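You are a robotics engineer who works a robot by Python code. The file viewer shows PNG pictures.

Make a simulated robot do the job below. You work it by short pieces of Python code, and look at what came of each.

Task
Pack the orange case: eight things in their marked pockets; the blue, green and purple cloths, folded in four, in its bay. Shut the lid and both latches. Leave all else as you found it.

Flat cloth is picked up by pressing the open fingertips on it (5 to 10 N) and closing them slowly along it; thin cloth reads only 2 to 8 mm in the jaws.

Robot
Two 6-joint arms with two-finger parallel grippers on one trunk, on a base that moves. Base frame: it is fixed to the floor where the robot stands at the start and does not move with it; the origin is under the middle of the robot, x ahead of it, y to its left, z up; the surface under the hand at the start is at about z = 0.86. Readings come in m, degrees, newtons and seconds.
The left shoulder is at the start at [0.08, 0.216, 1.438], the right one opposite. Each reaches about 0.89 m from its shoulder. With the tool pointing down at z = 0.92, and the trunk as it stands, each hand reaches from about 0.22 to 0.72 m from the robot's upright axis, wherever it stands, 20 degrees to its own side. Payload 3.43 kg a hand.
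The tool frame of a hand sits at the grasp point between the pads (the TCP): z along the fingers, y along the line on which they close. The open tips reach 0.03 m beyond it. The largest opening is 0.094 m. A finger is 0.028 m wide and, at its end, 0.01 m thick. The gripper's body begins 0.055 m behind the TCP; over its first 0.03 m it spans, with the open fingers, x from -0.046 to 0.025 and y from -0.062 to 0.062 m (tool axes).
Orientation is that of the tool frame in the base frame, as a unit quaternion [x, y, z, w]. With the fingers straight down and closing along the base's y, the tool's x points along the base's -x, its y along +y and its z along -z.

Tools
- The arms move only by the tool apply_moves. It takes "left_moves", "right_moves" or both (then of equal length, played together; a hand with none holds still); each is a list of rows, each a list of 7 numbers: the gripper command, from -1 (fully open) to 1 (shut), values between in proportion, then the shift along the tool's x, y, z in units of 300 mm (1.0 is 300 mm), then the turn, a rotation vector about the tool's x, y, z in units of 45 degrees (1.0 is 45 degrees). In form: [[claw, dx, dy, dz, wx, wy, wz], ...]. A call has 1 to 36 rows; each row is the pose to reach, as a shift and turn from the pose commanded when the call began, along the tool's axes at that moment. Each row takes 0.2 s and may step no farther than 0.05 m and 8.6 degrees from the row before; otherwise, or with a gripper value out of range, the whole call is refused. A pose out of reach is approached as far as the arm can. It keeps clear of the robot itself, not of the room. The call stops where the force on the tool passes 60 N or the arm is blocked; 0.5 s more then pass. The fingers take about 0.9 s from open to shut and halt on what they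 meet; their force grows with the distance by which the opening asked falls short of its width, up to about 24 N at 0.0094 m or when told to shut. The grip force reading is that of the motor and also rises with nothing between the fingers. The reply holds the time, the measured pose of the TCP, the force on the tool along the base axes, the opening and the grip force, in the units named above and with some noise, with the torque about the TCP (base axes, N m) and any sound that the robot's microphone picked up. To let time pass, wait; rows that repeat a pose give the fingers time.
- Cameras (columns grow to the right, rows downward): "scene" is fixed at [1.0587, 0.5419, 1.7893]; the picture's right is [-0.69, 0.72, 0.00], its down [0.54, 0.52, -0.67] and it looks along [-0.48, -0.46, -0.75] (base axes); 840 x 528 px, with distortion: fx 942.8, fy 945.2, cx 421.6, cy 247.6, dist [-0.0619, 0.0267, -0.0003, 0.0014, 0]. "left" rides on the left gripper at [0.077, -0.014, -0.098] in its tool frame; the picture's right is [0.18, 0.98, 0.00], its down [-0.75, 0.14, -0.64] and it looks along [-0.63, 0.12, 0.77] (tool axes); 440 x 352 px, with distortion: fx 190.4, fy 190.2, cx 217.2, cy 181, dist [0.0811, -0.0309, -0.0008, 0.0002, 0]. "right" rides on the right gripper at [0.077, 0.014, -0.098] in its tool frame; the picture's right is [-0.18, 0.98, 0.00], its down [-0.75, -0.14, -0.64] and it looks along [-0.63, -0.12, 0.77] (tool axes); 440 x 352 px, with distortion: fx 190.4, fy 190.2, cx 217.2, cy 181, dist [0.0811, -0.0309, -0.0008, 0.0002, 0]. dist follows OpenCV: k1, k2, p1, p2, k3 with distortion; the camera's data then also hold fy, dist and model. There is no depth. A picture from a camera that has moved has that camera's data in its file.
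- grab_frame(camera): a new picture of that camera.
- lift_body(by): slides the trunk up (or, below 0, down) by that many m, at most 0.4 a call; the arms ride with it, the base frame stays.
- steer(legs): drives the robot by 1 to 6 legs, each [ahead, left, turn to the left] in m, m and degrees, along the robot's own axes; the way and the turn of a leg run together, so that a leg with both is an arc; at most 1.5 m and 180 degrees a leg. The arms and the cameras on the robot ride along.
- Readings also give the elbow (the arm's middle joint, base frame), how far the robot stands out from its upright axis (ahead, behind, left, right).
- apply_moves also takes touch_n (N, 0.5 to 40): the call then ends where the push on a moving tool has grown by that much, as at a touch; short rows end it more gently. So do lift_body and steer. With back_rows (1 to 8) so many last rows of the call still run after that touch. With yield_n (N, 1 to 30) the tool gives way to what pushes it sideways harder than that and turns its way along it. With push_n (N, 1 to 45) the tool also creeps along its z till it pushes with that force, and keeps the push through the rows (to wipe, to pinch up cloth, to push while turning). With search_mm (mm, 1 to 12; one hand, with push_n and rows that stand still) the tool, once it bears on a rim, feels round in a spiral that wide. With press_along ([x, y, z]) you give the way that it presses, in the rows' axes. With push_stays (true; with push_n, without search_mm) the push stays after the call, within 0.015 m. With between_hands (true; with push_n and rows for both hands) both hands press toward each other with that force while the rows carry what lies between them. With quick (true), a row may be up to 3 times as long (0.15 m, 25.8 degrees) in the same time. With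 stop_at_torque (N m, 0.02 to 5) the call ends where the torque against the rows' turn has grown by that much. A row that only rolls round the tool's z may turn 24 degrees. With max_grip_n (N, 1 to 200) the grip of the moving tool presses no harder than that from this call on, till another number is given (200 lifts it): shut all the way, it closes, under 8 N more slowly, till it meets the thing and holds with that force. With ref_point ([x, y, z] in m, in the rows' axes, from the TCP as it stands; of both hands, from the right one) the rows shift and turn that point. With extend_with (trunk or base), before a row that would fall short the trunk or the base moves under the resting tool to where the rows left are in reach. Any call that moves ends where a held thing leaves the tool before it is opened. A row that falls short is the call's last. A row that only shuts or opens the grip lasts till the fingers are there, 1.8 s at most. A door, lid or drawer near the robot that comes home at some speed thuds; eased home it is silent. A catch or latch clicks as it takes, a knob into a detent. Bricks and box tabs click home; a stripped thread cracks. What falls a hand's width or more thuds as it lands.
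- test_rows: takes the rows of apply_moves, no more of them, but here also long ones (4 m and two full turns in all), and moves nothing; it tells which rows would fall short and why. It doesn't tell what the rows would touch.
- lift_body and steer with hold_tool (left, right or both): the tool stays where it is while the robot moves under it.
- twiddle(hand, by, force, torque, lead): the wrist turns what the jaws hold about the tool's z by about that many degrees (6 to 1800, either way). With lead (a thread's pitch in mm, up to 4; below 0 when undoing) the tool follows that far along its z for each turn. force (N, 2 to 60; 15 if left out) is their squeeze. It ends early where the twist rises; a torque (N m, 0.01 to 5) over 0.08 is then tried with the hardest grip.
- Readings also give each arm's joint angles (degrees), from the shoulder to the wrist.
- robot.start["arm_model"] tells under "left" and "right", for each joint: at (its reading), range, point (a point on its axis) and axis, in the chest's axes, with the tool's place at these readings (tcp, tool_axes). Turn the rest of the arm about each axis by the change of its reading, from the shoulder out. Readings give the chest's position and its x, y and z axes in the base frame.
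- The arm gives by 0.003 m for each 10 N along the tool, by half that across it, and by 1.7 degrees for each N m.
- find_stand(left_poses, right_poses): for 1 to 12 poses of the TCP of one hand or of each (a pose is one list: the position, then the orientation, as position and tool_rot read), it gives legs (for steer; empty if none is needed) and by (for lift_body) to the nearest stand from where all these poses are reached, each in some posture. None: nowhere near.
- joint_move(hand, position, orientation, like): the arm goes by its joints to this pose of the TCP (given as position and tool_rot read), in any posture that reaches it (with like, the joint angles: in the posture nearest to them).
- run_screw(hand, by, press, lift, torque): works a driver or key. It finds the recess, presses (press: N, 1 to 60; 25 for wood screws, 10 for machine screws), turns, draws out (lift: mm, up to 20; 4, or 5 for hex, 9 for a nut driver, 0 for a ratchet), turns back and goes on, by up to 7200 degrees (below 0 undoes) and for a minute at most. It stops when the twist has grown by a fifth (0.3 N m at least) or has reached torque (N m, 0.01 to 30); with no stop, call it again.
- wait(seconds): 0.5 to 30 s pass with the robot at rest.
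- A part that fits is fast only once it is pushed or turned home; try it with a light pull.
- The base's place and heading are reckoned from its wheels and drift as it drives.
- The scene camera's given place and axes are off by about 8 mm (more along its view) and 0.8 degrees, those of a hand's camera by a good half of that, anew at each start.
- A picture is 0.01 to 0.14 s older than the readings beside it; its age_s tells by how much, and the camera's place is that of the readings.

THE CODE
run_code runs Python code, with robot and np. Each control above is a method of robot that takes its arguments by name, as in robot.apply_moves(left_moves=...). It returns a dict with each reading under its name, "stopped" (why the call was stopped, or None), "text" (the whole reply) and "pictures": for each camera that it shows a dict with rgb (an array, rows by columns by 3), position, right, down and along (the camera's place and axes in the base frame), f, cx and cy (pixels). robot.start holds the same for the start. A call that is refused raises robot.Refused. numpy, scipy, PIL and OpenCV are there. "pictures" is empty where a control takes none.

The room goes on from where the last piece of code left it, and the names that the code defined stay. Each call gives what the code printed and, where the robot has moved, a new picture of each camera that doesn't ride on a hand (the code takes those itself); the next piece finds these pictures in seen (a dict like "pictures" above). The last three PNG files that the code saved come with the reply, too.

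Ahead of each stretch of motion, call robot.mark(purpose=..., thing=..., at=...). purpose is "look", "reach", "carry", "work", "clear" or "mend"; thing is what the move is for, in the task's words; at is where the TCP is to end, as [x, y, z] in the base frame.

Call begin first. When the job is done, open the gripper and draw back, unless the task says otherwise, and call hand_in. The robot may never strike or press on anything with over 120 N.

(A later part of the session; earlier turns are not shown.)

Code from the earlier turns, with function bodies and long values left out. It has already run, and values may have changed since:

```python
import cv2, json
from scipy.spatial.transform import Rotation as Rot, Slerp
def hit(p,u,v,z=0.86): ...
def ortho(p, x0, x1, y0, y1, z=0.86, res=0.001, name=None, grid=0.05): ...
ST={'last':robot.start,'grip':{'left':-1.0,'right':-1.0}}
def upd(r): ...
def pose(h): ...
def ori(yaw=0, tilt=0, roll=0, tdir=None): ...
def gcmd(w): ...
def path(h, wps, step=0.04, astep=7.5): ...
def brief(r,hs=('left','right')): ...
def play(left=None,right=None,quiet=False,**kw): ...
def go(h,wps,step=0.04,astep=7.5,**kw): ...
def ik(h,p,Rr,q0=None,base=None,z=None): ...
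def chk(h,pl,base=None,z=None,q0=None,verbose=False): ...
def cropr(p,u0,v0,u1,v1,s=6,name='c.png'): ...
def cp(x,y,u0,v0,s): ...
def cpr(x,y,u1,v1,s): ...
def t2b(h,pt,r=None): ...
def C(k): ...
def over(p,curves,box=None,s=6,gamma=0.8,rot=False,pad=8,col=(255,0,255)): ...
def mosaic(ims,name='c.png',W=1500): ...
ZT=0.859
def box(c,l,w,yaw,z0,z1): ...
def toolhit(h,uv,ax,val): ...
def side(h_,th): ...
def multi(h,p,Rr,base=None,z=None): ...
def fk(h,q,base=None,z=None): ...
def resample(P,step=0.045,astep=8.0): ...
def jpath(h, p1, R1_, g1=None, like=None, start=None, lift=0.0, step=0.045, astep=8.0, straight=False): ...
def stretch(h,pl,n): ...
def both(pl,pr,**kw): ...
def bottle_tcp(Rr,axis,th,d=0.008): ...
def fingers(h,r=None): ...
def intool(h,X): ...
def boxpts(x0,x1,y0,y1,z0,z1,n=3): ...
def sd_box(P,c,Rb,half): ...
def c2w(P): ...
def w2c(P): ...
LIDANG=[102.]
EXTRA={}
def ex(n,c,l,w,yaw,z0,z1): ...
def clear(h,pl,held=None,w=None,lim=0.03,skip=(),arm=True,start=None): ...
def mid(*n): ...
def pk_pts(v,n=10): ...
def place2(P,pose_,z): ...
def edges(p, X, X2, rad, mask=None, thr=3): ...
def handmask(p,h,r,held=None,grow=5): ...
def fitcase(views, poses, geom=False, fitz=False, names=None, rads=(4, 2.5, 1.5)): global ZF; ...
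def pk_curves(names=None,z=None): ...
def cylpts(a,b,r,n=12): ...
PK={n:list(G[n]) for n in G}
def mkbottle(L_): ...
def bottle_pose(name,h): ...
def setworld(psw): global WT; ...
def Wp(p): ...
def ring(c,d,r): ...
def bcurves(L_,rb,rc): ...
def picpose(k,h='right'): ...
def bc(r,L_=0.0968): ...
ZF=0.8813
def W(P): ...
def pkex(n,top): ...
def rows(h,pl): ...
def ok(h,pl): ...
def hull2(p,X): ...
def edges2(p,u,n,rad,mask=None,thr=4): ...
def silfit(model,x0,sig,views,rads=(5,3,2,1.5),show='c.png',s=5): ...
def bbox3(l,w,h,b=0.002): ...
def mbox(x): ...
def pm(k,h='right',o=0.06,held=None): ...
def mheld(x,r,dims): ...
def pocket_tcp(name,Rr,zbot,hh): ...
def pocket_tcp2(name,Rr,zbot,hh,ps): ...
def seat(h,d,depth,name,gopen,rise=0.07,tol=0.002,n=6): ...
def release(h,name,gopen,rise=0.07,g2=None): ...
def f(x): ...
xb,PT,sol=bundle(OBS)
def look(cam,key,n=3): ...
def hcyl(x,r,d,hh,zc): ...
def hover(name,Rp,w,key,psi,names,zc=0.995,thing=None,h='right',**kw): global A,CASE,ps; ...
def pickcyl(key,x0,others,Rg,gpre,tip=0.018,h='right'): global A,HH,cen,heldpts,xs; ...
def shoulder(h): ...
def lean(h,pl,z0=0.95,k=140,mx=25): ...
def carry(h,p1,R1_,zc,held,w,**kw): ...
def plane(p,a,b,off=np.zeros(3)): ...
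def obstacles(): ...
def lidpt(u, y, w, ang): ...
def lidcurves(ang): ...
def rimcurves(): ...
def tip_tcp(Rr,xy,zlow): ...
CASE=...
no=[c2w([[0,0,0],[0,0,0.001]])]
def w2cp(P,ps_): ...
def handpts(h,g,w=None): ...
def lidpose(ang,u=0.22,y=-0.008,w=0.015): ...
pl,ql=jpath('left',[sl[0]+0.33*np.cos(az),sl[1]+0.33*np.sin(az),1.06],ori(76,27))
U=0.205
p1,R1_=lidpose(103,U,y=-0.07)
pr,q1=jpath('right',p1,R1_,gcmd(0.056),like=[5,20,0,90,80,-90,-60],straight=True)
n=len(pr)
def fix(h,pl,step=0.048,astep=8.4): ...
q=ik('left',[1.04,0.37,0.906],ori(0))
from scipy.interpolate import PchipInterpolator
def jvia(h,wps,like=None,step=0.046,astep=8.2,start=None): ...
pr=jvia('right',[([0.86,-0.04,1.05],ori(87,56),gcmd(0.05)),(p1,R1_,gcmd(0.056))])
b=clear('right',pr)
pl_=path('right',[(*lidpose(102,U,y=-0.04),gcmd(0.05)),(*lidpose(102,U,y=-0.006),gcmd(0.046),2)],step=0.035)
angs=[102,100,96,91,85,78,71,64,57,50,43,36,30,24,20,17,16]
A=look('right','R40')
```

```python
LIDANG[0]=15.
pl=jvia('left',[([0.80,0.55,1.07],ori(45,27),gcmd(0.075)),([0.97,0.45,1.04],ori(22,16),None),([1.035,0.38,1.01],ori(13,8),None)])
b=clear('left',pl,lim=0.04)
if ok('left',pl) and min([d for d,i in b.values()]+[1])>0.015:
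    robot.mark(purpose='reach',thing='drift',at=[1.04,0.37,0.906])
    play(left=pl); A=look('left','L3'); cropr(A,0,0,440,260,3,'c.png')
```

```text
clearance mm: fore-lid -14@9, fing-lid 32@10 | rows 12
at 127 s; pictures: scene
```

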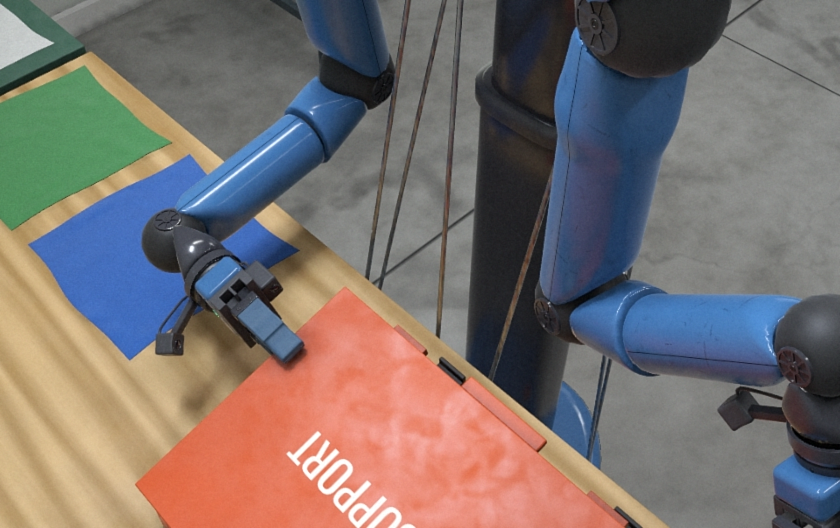

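```python
pl_=[(lidpose(a,U,y=-0.006)[0],lidpose(b_,U)[1],gcmd(0.04)) for a,b_ in ((14,19),(12,22),(11,24))]
print(ik('right',pl_[-1][0],pl_[-1][1],z=1.4385))
robot.mark(purpose='work',thing='lid',at=list(map(float,pl_[-1][0])))
play(right=pl_,quiet=True)
robot.mark(purpose='reach',thing='drift',at=[1.04,0.37,0.906])
r=upd(robot.lift_body(by=0.035,hold_tool='right')); brief(r); print(r['chest position'])
LIDANG[0]=11.
pl=jvia('left',[([0.80,0.55,1.08],ori(45,24),gcmd(0.075)),([0.97,0.45,1.04],ori(22,12),None),([1.035,0.38,1.01],ori(13,4),None)])
b=clear('left',pl,lim=0.04)
if ok('left',pl) and min([d for d,i in b.values()]+[1])>0.015:
    play(left=pl); A=look('left','L3'); cropr(A,0,0,440,260,3,'c.png')
```

```text
(array([  -3.6522,  -18.8397,    0.    ,   97.3049,   91.2792,  -83.6257,
       -167.6098]), 4.333581792288403e-11)
t=129.1 stopped=None
 left p=[0.5966, 0.5678, 1.0948] q=[-0.597, 0.767, 0.145, 0.183] F=[-0.5, 1.5, -0.5] open=0.094 gf=0.1 j=[76.2, -7.4, 0.0, 143.5, -0.1, -109.1, -0.3]
 right p=[0.7487, 0.0353, 0.9831] q=[-0.689, 0.167, 0.128, 0.693] F=[1.1, -4.7, -7.0] open=0.0413 gf=1.9 j=[-3.9, -18.8, 0.0, 97.4, 91.0, -83.3, -167.4]
[0.4367, 0.032, 1.4386]
clearance mm: fing-lid 31@10, fore-lid 34@8 | rows 12
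t=132.1 stopped=None
 left p=[1.0356, 0.3814, 1.0126] q=[-0.113, 0.993, 0.005, 0.035] F=[-0.2, 0.4, -1.8] open=0.0753 gf=0.2 j=[14.6, 29.6, 0.0, 80.8, 0.0, -106.4, -1.4]
  >left joints allow a turn about the tool's z of: [170.0, -170.0]
at 132 s; pictures: scene, c.png
```

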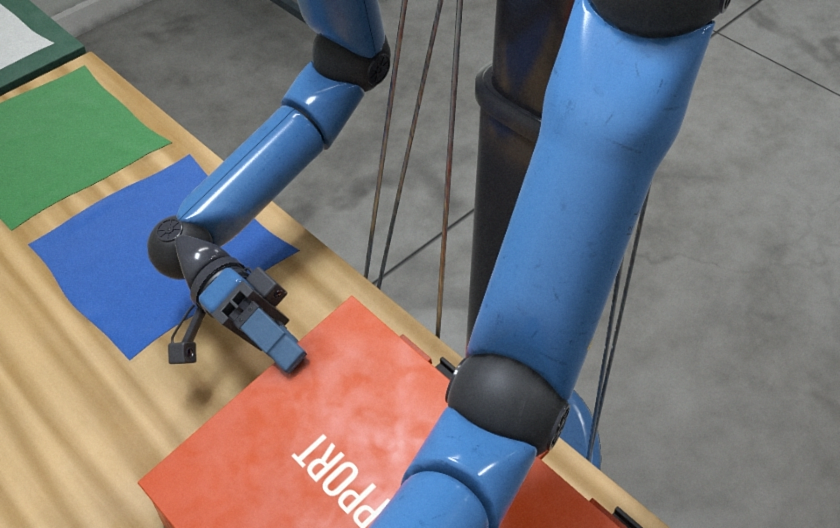

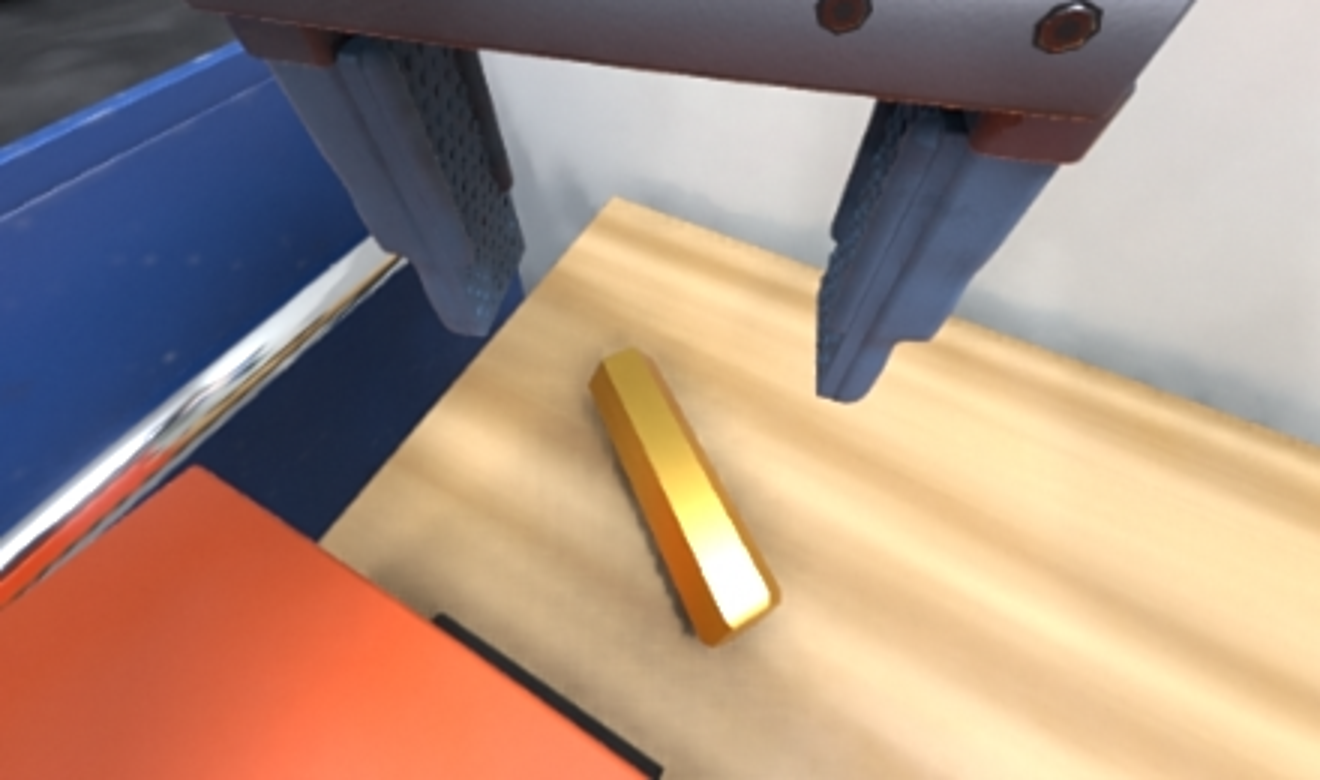

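```python
def hexpts(L_,D,roll=0):
    a=np.radians(np.arange(6)*60+roll)
    return np.vstack([np.c_[np.full(6,x),r*np.cos(a),r*np.sin(a)] for x,r in ((-L_/2,D/2-.0015),(-L_/2+.0015,D/2),(L_/2-.0015,D/2),(L_/2,D/2-.0015))])
def mhex(x): return Rot.from_euler('z',x[2],degrees=True).apply(hexpts(x[3],x[4]))+[x[0],x[1],ZT+x[4]*0.433]
a_=hit(A,*cpr(620,352,440,260,3),ZT+0.026); b_=hit(A,*cpr(752,616,440,260,3),ZT+0.026); print(a_,b_,np.linalg.norm(a_-b_))
c_=(a_+b_)/2; yaw=np.degrees(np.arctan2(*(a_-b_)[1::-1]))
xs,i1=silfit(mhex,[c_[0],c_[1],yaw,0.1035,0.030],[.004,.004,3,.001,.0007],[(A,pm('L3','left',o=0.075))],s=5,show=None)
mosaic(i1+[over(A,fingers('left'),s=3)])
```

```text
[1.0785 0.4161 0.885 ] [1.0119 0.3365 0.885 ] 0.10379179013543746
sil [ 1.0451  0.3769 50.4641  0.1039  0.031 ] median px 0.12
at 132 s; pictures: c.png
```

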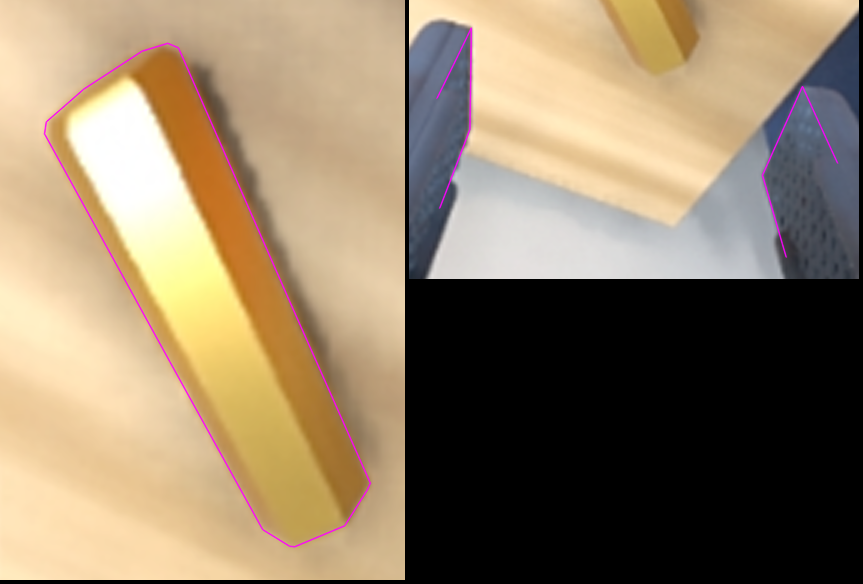

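```python
Rg=ori(xs[2]); pg=np.array([xs[0],xs[1],ZT+0.007+0.03])
pl=path('left',[(pg+[0,0,0.04],Rg,gcmd(0.052)),(pg,Rg,None,3)],step=0.03)
b=clear('left',pl,skip=('table',))
if ok('left',pl) and min([d for d,i in b.values()]+[1])>0.008:
    play(left=pl,quiet=True); r=go('left',[(None,None,1.0)])
    A=look('left','L4'); rr=picpose('L4','left')
    xs2,_=silfit(mhex,xs,[.002,.002,1.5,.0005,.0005],[(A,pm('L4','left',o=0.031))],s=4)
    cen=intool('left',[*xs2[:2],ZT+0.013]); print(cen,intool('left',[*xs[:2],ZT+0.013]))
```

```text
clearance mm: cam-lid 19@8, body-lid 19@8, fing-lid 29@4 | rows 9
t=135.3 stopped=None
 left p=[1.0451, 0.3767, 0.8958] q=[-0.427, 0.904, -0.002, 0.001] F=[-1.2, 1.0, -0.2] open=0.0304 gf=23.5 j=[14.0, 33.0, 0.0, 53.9, 0.2, -86.8, 36.7]
  >left joints allow a turn about the tool's z of: [200.0, -130.0]
sil [ 1.0458  0.3771 50.3681  0.1038  0.0311] median px 0.15
[-0.0001  0.0002  0.024 ] [0.0005 0.0007 0.024 ]
at 135 s; pictures: scene, c.png
```

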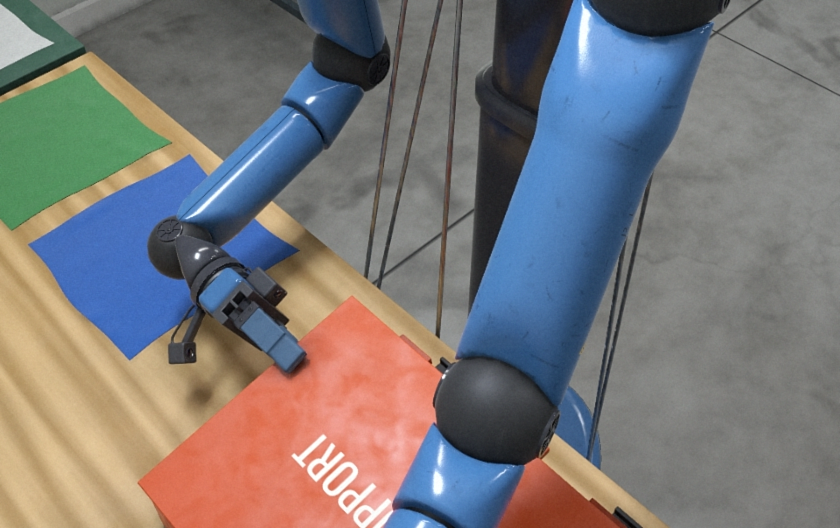

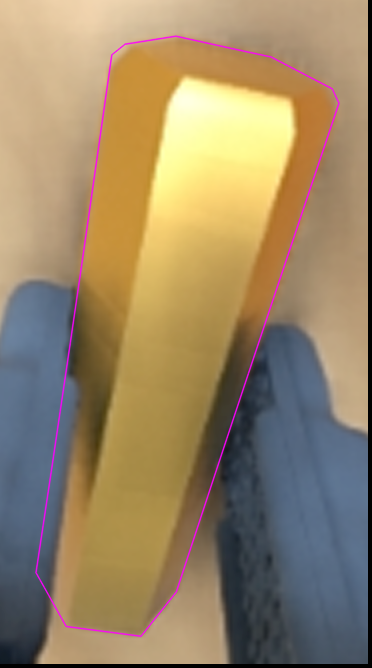

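```python
cen=np.array([0.0,0.0001,0.024]); HH=0.026; heldpts=hexpts(0.1036,0.0305); heldpts=np.vstack([heldpts,heldpts*[0.3,1,1]])+cen
robot.mark(purpose='carry',thing='drift',at=[0.61,0.56,1.09])
p0,R0_=pose('left')
r=go('left',[(p0+[0,0,0.012],None),(p0+[0,0,0.035],None),(p0+[0,0.005,0.065],None),(p0+[0,0.015,0.1],None)],step=0.04)
A=look('left','L5'); rr=picpose('L5','left')
def inhand(key,rr,show='c.png'): return silfit(lambda x:t2b('left',Rot.from_euler('xyz',x[2:5],degrees=True).apply(hexpts(.1038,.031))+cen+[x[0],0,x[1]],rr),[0,0,0,0,0],[.001,.001,5,2,1],[(C(key),pm(key,'left',o=0.031))],s=3,show=show)
xh,_=inhand('L5',rr)
if r['left_opening']>0.029 and abs(xh[3])<3:
    pl=jvia('left',[([0.97,0.46,1.05],ori(45,10,tdir=25),None),([0.80,0.55,1.085],ori(55,22,tdir=45),None),([0.615,0.565,1.09],ori(68,24,tdir=73),None)],step=0.04)
    b=clear('left',pl,heldpts,0.0304,lim=0.04)
    for a in (20,40,60): LIDANG[0]=a; clear('left',pl[-1:],heldpts,0.03,start=pl[-1],lim=0.06)
    LIDANG[0]=11
    if ok('left',pl) and min([d for d,i in b.values()]+[1])>0.015: play(left=pl)
```

```text
t=136.6 stopped=None
 left p=[1.0444, 0.3919, 0.996] q=[-0.427, 0.904, -0.002, 0.0] F=[-1.2, -0.5, -6.5] open=0.0304 gf=24.0 j=[15.5, 33.3, 0.0, 71.6, 0.2, -104.8, 35.1]
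  >left joints allow a turn about the tool's z of: [200.0, -130.0]
sil [-0.0002 -0.0005 -0.6479  0.4132  0.1511] median px 0.15
clearance mm: held-lid 22@1, fing-lid 34@1, fore-lid 36@3 | rows 13
clearance mm: all > 60 | rows 1
clearance mm: all > 60 | rows 1
clearance mm: all > 60 | rows 1
t=139.8 stopped=None
 left p=[0.6142, 0.5647, 1.0874] q=[-0.549, 0.81, 0.131, 0.161] F=[0.3, -1.3, -4.4] open=0.0304 gf=23.6 j=[73.1, -6.0, 0.0, 141.5, -0.1, -111.6, -4.7]
  >left joints allow a turn about the tool's z of: [160.0, -170.0]
at 140 s; pictures: scene, c.png
```

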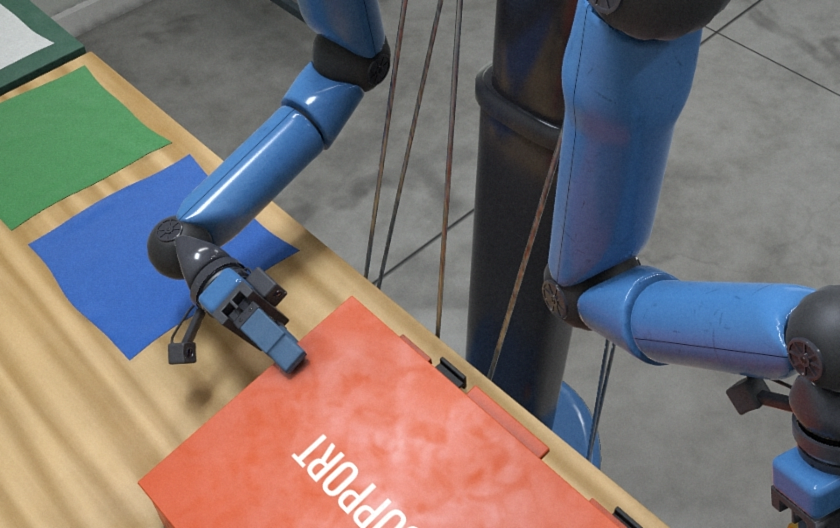

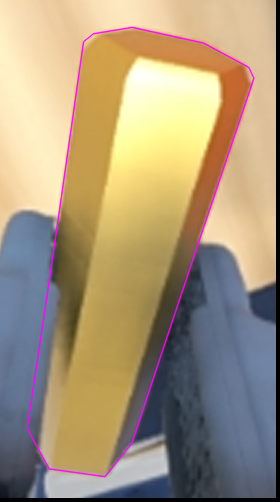

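```python
pr=[(lidpose(a,U,y=-0.006)[0],lidpose(b_,U)[1],gcmd(0.038)) for a,b_ in [(13,24),(17,25),(23,27),(30,31),(37,37),(44,44),(51,51),(58,58),(65,65),(72,72),(79,79),(85,85),(91,91),(95,95),(98.5,98.5),(101,101),(102,102)]]
pr+=[(*lidpose(102,U,y=-0.012),gcmd(0.05)),(*lidpose(102,U,y=-0.04),gcmd(0.056)),(*lidpose(102,U,y=-0.075),gcmd(0.056))]
if ok('right',pr):
    robot.mark(purpose='work',thing='lid',at=list(map(float,lidpose(102,U)[0])))
    r=play(right=pr); LIDANG[0]=102
    A=look('right','R41'); B=Wp(look('scene','S17'))
    ps2,_,z=fitcase([(B,0,None)],[[*CASE['o'],CASE['yaw']]],names=['drift','spacer','gauge']); print(CASE)
    mosaic([over(A,[c2w([lidpt(u,0,w,102) for u,w in ((0.29,0),(0.1,0),(0.1,0.03),(0.29,0.03))])]+fingers('right'),box=(0,0,440,230),s=2),over(B,rimcurves()[:1]+pk_curves(['drift']),box=(130,320,460,528),s=2)],W=1600)
```

```text
t=144.3 stopped=None
 right p=[0.9991, -0.0482, 1.1267] q=[-0.431, 0.56, 0.54, 0.458] F=[-0.8, -2.2, -2.4] open=0.0554 gf=0.1 j=[8.2, 20.2, 0.0, 79.2, 91.1, -95.6, -68.5]
  >right joints allow a turn about the tool's z of: [240.0, -100.0]
fit: n 92 median px 0.14 poses [[ 0.656   0.0455 -3.0503]] z 0.8813
{'o': array([0.6564, 0.0452]), 'yaw': -3.04}
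at 144 s; pictures: scene, c.png
```

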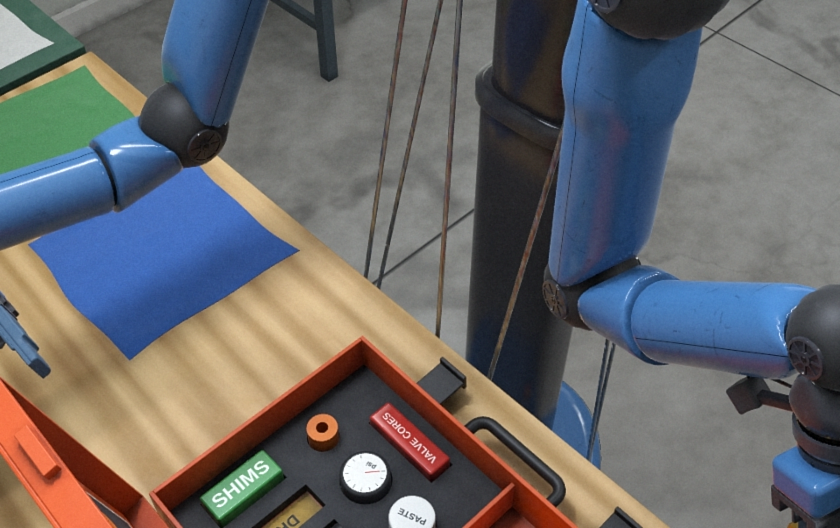

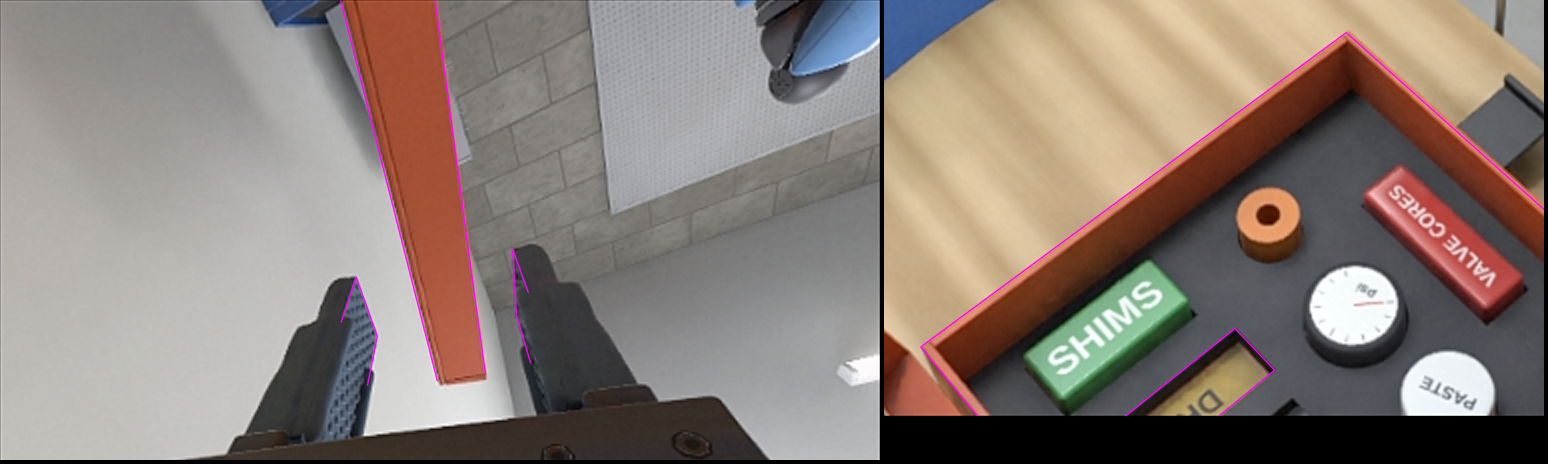

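```python
Rp=ori(CASE['yaw']); psi=[*CASE['o'],CASE['yaw']]
p=pocket_tcp2('drift',Rp,ZF+0.007,HH,psi); print(p)
pl=jvia('left',[([0.80,0.40,1.04],ori(25,17,tdir=28),None),(p+[-0.015,0.04,0.06],ori(0,7,tdir=-12),None),(p+[0,0,0.028],Rp,None)],step=0.04)
pl+=[(p+[0,0,0.01],Rp,1.),(p,Rp,1.)]
b=clear('left',pl,heldpts,0.0304)
pr=jvia('right',[([0.97,-0.2,1.07],ori(50,45,tdir=70),None),([0.95,-0.33,1.02],ori(0,10),gcmd(0.06))]); b2=clear('right',pr)
if ok('left',pl) and ok('right',pr) and min([d for d,i in b.values()]+[1])>0.002:
    robot.mark(purpose='carry',thing='drift',at=list(map(float,p-[0,0,0.014])))
    both(pl,pr); A=look('left','L6'); B=Wp(look('scene','S18',6)); rr=picpose('L6','left')
    xh,_=inhand('L6',rr,None)
    ps,_,z=fitcase([(A,0,handmask(A,'left',ST['last'],heldpts))],[psi],names=['drift','shims','degr'])
    d=place2(np.array([PK['drift'][:2]]),ps[0],0)[0]-t2b('left',cen+[xh[0],0,HH/2]); print('offset',d)
    old=CASE; CASE=dict(o=ps[0][:2],yaw=ps[0][2]); i1=over(A,pk_curves(['drift','shims','degr']),box=(0,0,440,230),s=3,gamma=0.8); CASE=old
    mosaic([i1,over(B,fingers('left')+[t2b('left',hexpts(.1036,.0305)[[12,13,14,15,16,17,12]]+cen),t2b('left',hexpts(.1036,.0305)[[6,7,8,9,10,11,6]]+cen)],s=4,pad=12,gamma=0.6)],W=1400)
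```

```text
[0.8651 0.1291 0.9253]
clearance mm: held-foam 7@15, fing-degr_in 11@15, fing-shims_in 12@15, fing-foam 14@15, held-degr_in 21@15, held-shims_in 23@15, held-gauge_in 25@15, held-back 25@14, held-table 29@15 | rows 16
clearance mm: all > 30 | rows 14
t=147.9 stopped=None
 left p=[0.8642, 0.1284, 0.9255] q=[0.026, 1.0, 0.002, 0.003] F=[-0.3, 0.0, -6.0] open=0.0304 gf=23.8 j=[-19.0, 2.2, 0.0, 104.0, -0.3, -105.9, 16.0]
 right p=[0.9503, -0.3282, 1.0191] q=[0.005, 0.996, 0.0, 0.09] F=[0.9, -0.5, -0.5] open=0.0585 gf=0.0 j=[19.8, 14.8, 0.0, 104.6, 3.8, -109.6, -17.9]
  >left joints allow a turn about the tool's z of: [180.0, -150.0]
  >right joints allow a turn about the tool's z of: [190.0, -150.0]
sil [-0.0001 -0.001  -0.2394  0.6024  0.1369] median px 0.14
fit: n 42 median px 0.15 poses [[ 0.6553  0.047  -3.4888]] z 0.8813
offset [-0.0004  0.0009 -0.8886]
at 148 s; pictures: scene, c.png
```

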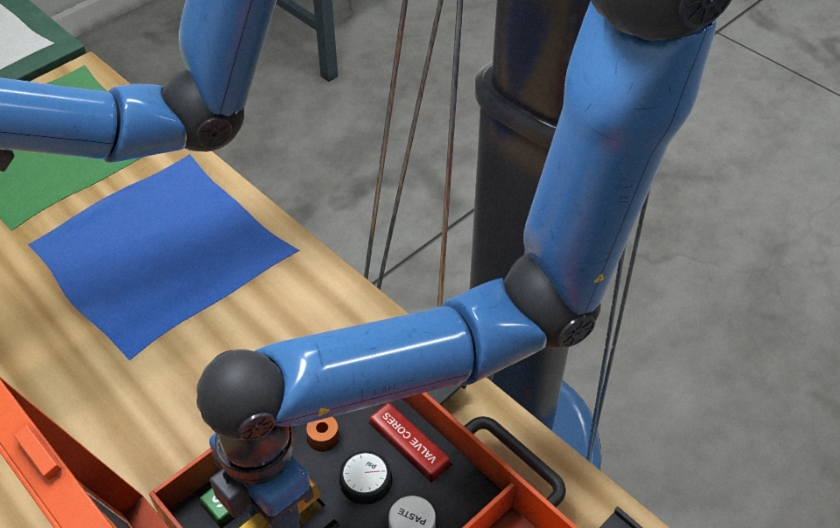

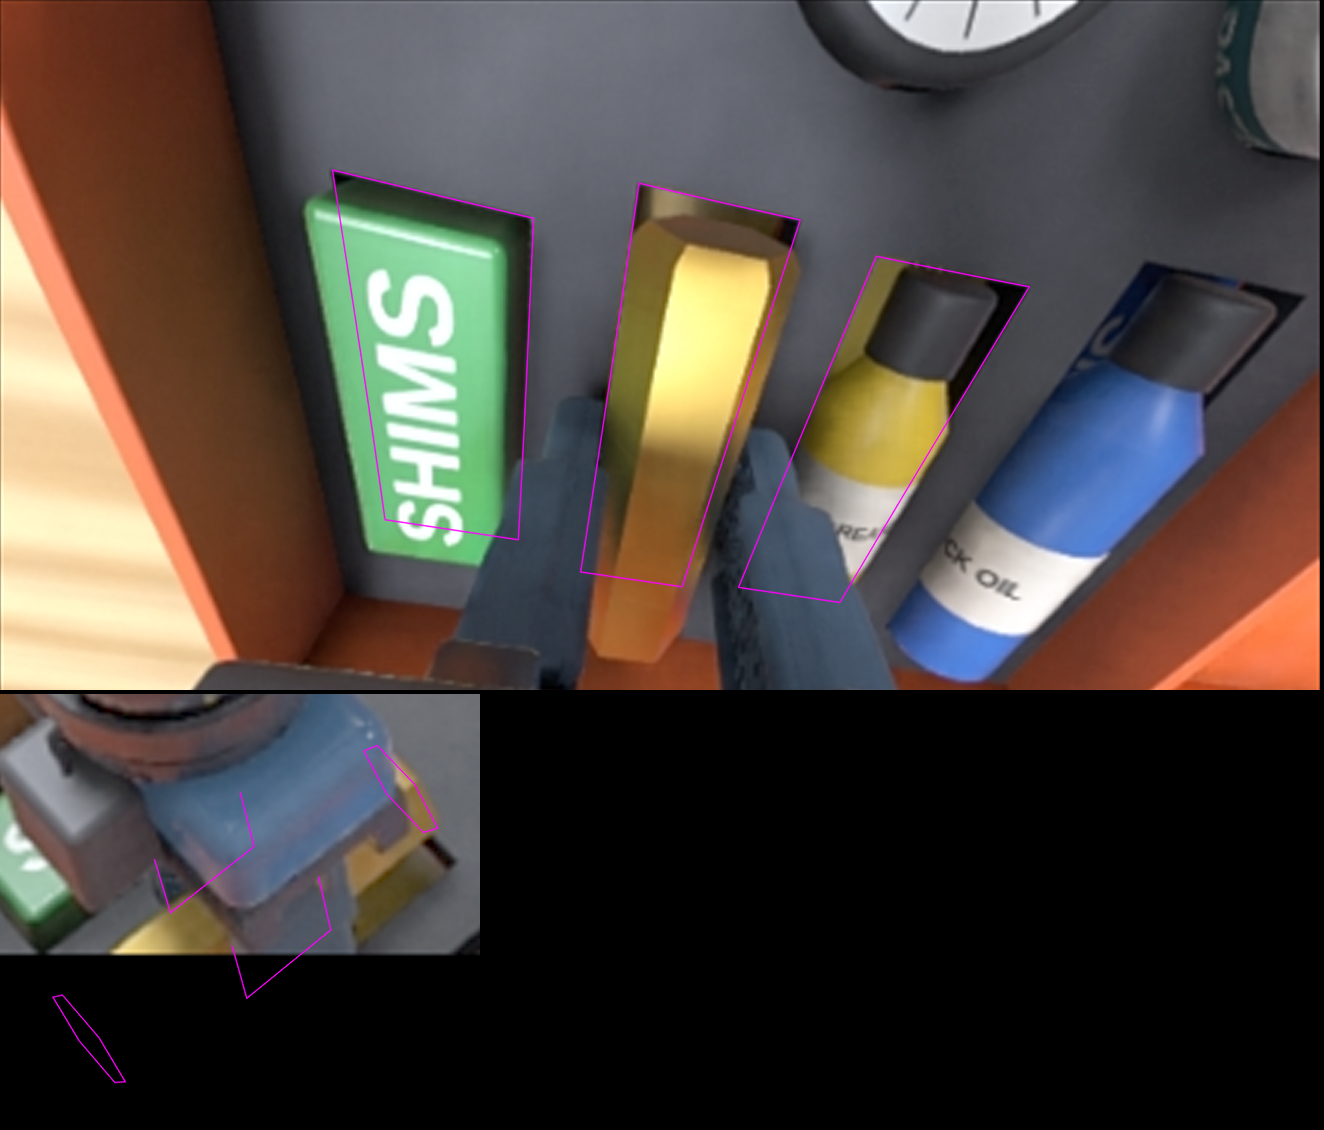

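```python
seat('left',[-0.0002,0.0007,0],pose('left')[0][2]-0.9125,'drift',gcmd(0.035),rise=0.075)
A=look('left','L7');mosaic([over(A,pk_curves(['drift']),box=(0,0,440,230),s=3)])
```

```text
t=149.5 stopped=None
 left p=[0.8643, 0.1289, 0.9124] q=[0.026, 1.0, 0.002, 0.003] F=[1.1, 0.8, -5.5] open=0.0304 gf=24.1 j=[-18.9, 1.8, 0.0, 102.0, -0.3, -103.6, 16.0]
  >left joints allow a turn about the tool's z of: [180.0, -150.0]
t=151.3 stopped=None
 left p=[0.8643, 0.129, 0.978] q=[0.026, 1.0, 0.002, 0.003] F=[0.3, -0.2, -1.2] open=0.0347 gf=0.1 j=[-18.8, 4.2, 0.0, 111.3, -0.3, -115.3, 15.9]
  >left hand out of reach, approached as far as the arm can: row 3 (row 3: joint 5 at its end (1 is at the shoulder); short by 0.01 m and 0.0 degrees)
  >left joints allow a turn about the tool's z of: [180.0, -150.0]
at 151 s; pictures: scene, c.png
```

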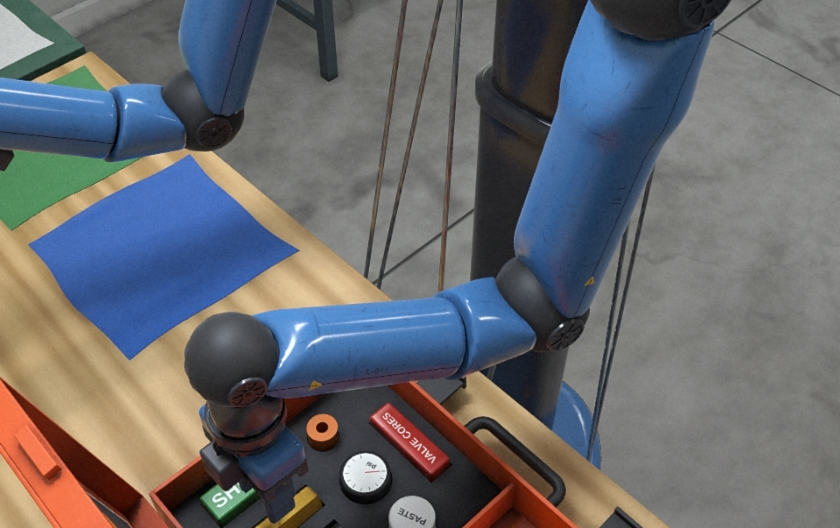

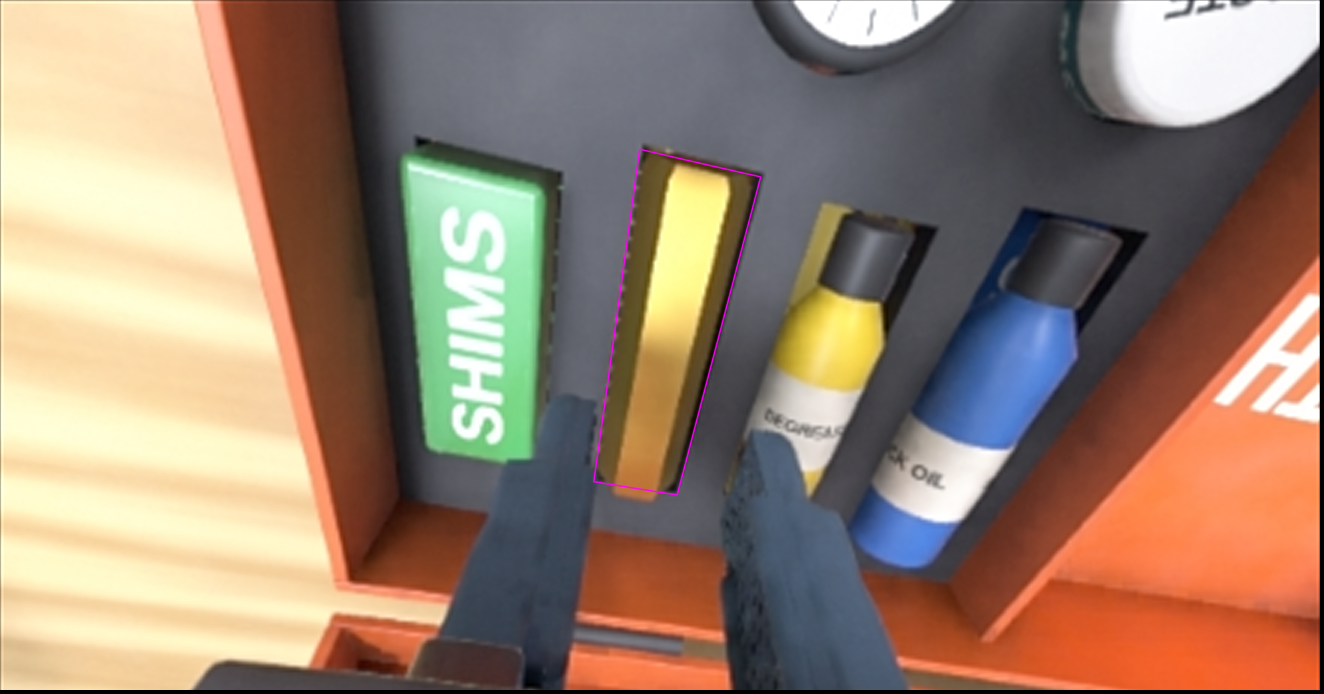

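```python
pkex('drift',0.893)
robot.mark(purpose='reach',thing='blue cloth',at=[0.71,-0.21,0.89])
r=upd(robot.steer(legs=[[-0.125,-0.29,0]])); brief(r); print(r['robot x, y, heading'],r['chest position'])
Al=look('left','L8');Ar=look('right','R42');B=look('scene','S19')
def cl(n): return W([PT[n+k] for k in ('NL','NR','FR','FL','NL')])
mosaic([over(Al,[W([PT['tbFL']+[0,0,0],PT['tbFL']+[0,0,0.01]])],box=(0,0,440,230),s=2),over(Ar,[W([PT['tgFR'],PT['tgFR']+[0,0,0.01]]),W([PT['tgFL'],PT['tgFL']+[0,0,0.01]])],box=(0,0,440,230),s=2),over(Wp(B),fingers('left'),s=5,pad=15)],W=1800)
```

```text
t=154.1 stopped=None
 left p=[0.736, -0.1689, 0.9774] q=[0.031, 1.0, 0.001, 0.003] F=[-0.1, -0.6, -2.6] open=0.0347 gf=0.0 j=[-18.8, 4.2, 0.0, 111.2, -0.3, -115.2, 15.8]
 right p=[0.8175, -0.6269, 1.0196] q=[0.008, 0.996, 0.0, 0.09] F=[-3.3, -0.8, 0.5] open=0.0585 gf=0.1 j=[19.9, 14.8, 0.0, 104.6, 3.8, -109.7, -18.1]
[0.3062, -0.2678, -0.5] [0.3075, -0.2615, 1.4385]
at 154 s; pictures: scene, c.png
```

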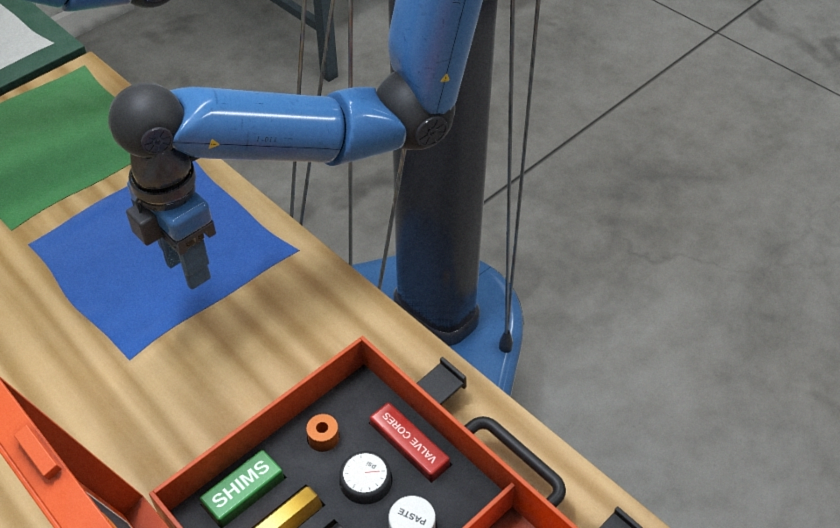

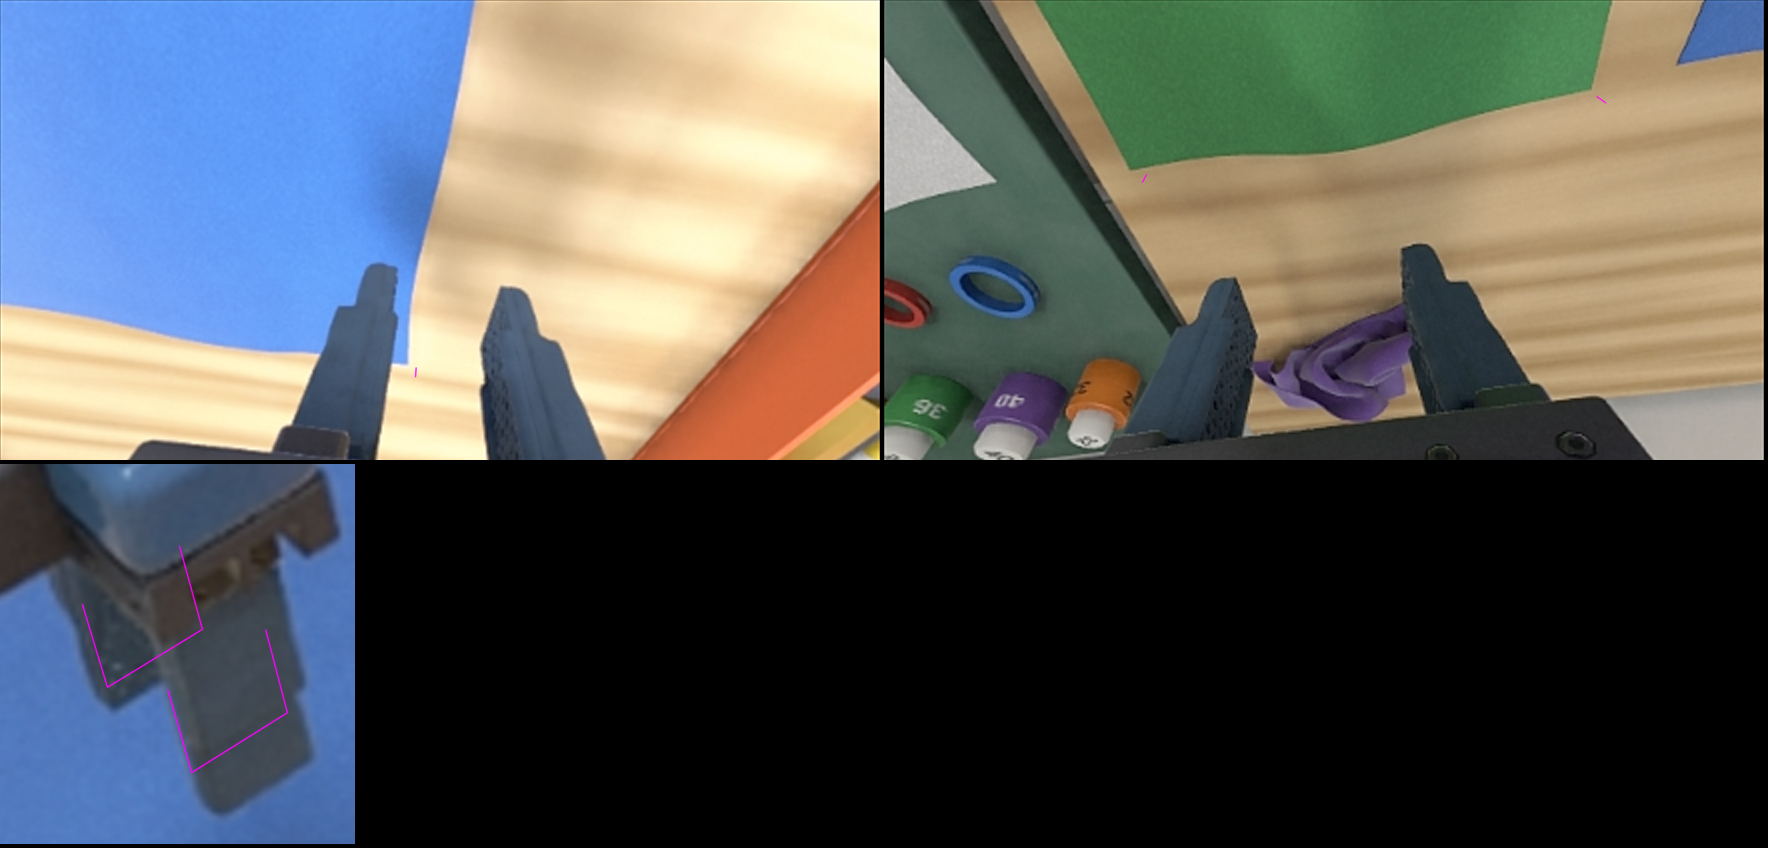

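```python
def rigid(Pw,Pr):
    Pw,Pr=np.array(Pw)[:,:2],np.array(Pr)[:,:2]; a,b=Pw-Pw.mean(0),Pr-Pr.mean(0)
    th=np.arctan2((a[:,0]*b[:,1]-a[:,1]*b[:,0]).sum(),(a*b).sum()); Rw=Rot.from_euler('z',th); t=np.r_[Pr.mean(0),0]-Rw.apply(np.r_[Pw.mean(0),0])
    print('yaw',np.degrees(th),'t',t,'res',np.round(1000*(Rw.apply(np.c_[Pw,np.zeros(len(Pw))])+t)[:,:2]-1000*Pr,1).tolist()); return Rw,t
def newWT(N):
    global WT,CASE
    old=WT; D=N[0]*old[0].inv(); f=lambda P: N[0].apply(old[0].inv().apply(np.array(P)-old[1]))+N[1]
    CASE=dict(o=f([*CASE['o'],0])[:2],yaw=CASE['yaw']+D.as_euler('xyz',degrees=True)[2])
    for n in list(EXTRA): c,Rb,hf=EXTRA[n]; EXTRA[n]=(f(c),D*Rb,hf)
    WT=N; print(CASE)
Pr=[hit(Al,*cp(408,364,0,0,2),ZT+.001),hit(Ar,*cp(245,170,0,0,2),ZT+.001),hit(Ar,*cp(708,89,0,0,2),ZT+.001),hit(Ar,*cp(792,65,0,0,2),ZT+.001)]
newWT(rigid([PT[k] for k in ('tbFL','tgFR','tgFL','tbFR')],Pr))
def clothmask(im,col):
    hsv=cv2.cvtColor(im,cv2.COLOR_RGB2HSV); h,s,v=[hsv[...,i].astype(int) for i in range(3)]
    lo,hi={'blue':(106,122),'green':(52,80),'purple':(124,150)}[col]
    return ((h>=lo)&(h<=hi)&(s>(130 if col=='blue' else 60))&(v>25)).astype(np.uint8)
Sw=Wp(C('S17')); Sw0=Wp(C('S2'))
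o=ortho(Sw0,0.5,0.9,-0.8,-0.1,z=ZT+.001,res=0.001,name='o.png')
m=clothmask(o,'blue'); 
for y in (-0.21,-0.225,-0.29,-0.365,-0.38):
    col=np.nonzero(m[:,int(round((-0.1-y)/0.001))])[0]; print(y,0.9-col.min()*.001,0.9-col.max()*.001,0.9-(col.min()+col.max())*.0005)
row=np.nonzero(m[200])[0]; print('y range',-0.1-row.min()*.001,-0.1-row.max()*.001)
```

```text
yaw -0.5462055755251517 t [ 0.0085 -0.0001  0.    ] res [[-0.3, -0.5], [-0.2, 1.6], [0.4, -2.0], [0.1, 0.9]]
{'o': array([0.6532, 0.0393]), 'yaw': np.float64(-3.1528759702193345)}
-0.21 0.837 0.585 0.7110000000000001
-0.225 0.8360000000000001 0.585 0.7105
-0.29 0.8380000000000001 0.5800000000000001 0.7090000000000001
-0.365 0.8280000000000001 0.575 0.7015
-0.38 0.8260000000000001 0.573 0.6995
y range -0.173 -0.43200000000000005
at 154 s; pictures: o.png
```

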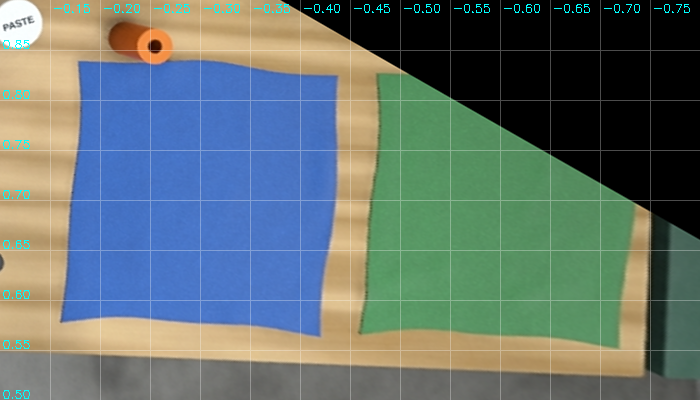

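```python
TIP=0.03
def down2(PL,PR,RL,RR,op=0.045,zt=None):
    zt=ZT if zt is None else zt; out={}
    for h,P,Rr in (('left',PL,RL),('right',PR,RR)):
        out[h]=jvia(h,[([P[0],P[1],zt+TIP+0.045],Rr,gcmd(op))])+[(np.array([P[0],P[1],zt+TIP+0.018]),Rr,gcmd(op)),(np.array([P[0],P[1],zt+TIP+0.004]),Rr,gcmd(op))]
    n=max(len(v) for v in out.values())
    return {h:stretch(h,v[:-2],n-2)+v[-2:] for h,v in out.items()}
def pinch(hs,op=0.045,F=7,n=7,wait=3):
    kw={}
    for h in hs:
        g=[gcmd(op)]*wait+list(np.linspace(gcmd(op),1,n+1)[1:])+[1.0]
        kw[h+'_moves']=[[float(x),0,0,0,0,0,0] for x in g]; ST['grip'][h]=1.0
    r=upd(robot.apply_moves(push_n=F,**kw)); brief(r,hs); return r
RL,RR=ori(-93.3),ori(86.7); PL,PR=(0.7105,-0.217),(0.700,-0.388)
pp=down2(PL,PR,RL,RR); clear('left',pp['left'],skip=('table',)); clear('right',pp['right'],skip=('table',))
t=robot.test_rows(left_moves=rows('left',pp['left']),right_moves=rows('right',pp['right']))['text']; print(t)
if 'every row' in t:
    robot.mark(purpose='reach',thing='blue cloth',at=[PL[0],PL[1],ZT+TIP])
    play(**pp)
    pinch(('left','right'))
    Al=look('left','L9');Ar=look('right','R43')
    mosaic([over(Al,no,box=(0,0,440,240),s=2),over(Ar,no,box=(0,0,440,240),s=2)],W=1800)
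```

```text
clearance mm: all > 30 | rows 13
clearance mm: all > 30 | rows 13
every row is in reach
t=157.2 stopped=None
 left p=[0.7091, -0.2177, 0.8935] q=[0.727, 0.686, 0.002, 0.001] F=[-0.9, 0.5, -0.6] open=0.0445 gf=0.1 j=[-27.3, 0.9, 0.0, 99.6, -0.2, -100.3, -65.4]
 right p=[0.6995, -0.3882, 0.893] q=[-0.687, 0.727, -0.001, 0.001] F=[0.3, -1.8, -0.5] open=0.0464 gf=0.0 j=[-16.8, -4.3, 0.0, 105.1, 0.0, -100.8, -70.6]
  >left joints allow a turn about the tool's z of: [100.0, -230.0]
  >right joints allow a turn about the tool's z of: [240.0, -100.0]
t=166.6 stopped=None
 left p=[0.7089, -0.2184, 0.8914] q=[0.727, 0.686, 0.002, 0.002] F=[0.5, 1.7, 7.3] open=0.0023 gf=22.9 j=[-27.3, 1.0, 0.0, 99.0, -0.1, -99.9, -65.4]
 right p=[0.6998, -0.3882, 0.8915] q=[-0.687, 0.727, -0.002, 0.001] F=[-0.4, -2.1, 6.0] open=0.0086 gf=8.0 j=[-16.9, -4.2, 0.0, 104.7, -0.2, -100.5, -70.6]
  >left joints allow a turn about the tool's z of: [100.0, -230.0]
  >right joints allow a turn about the tool's z of: [240.0, -100.0]
at 167 s; pictures: scene, c.png
```

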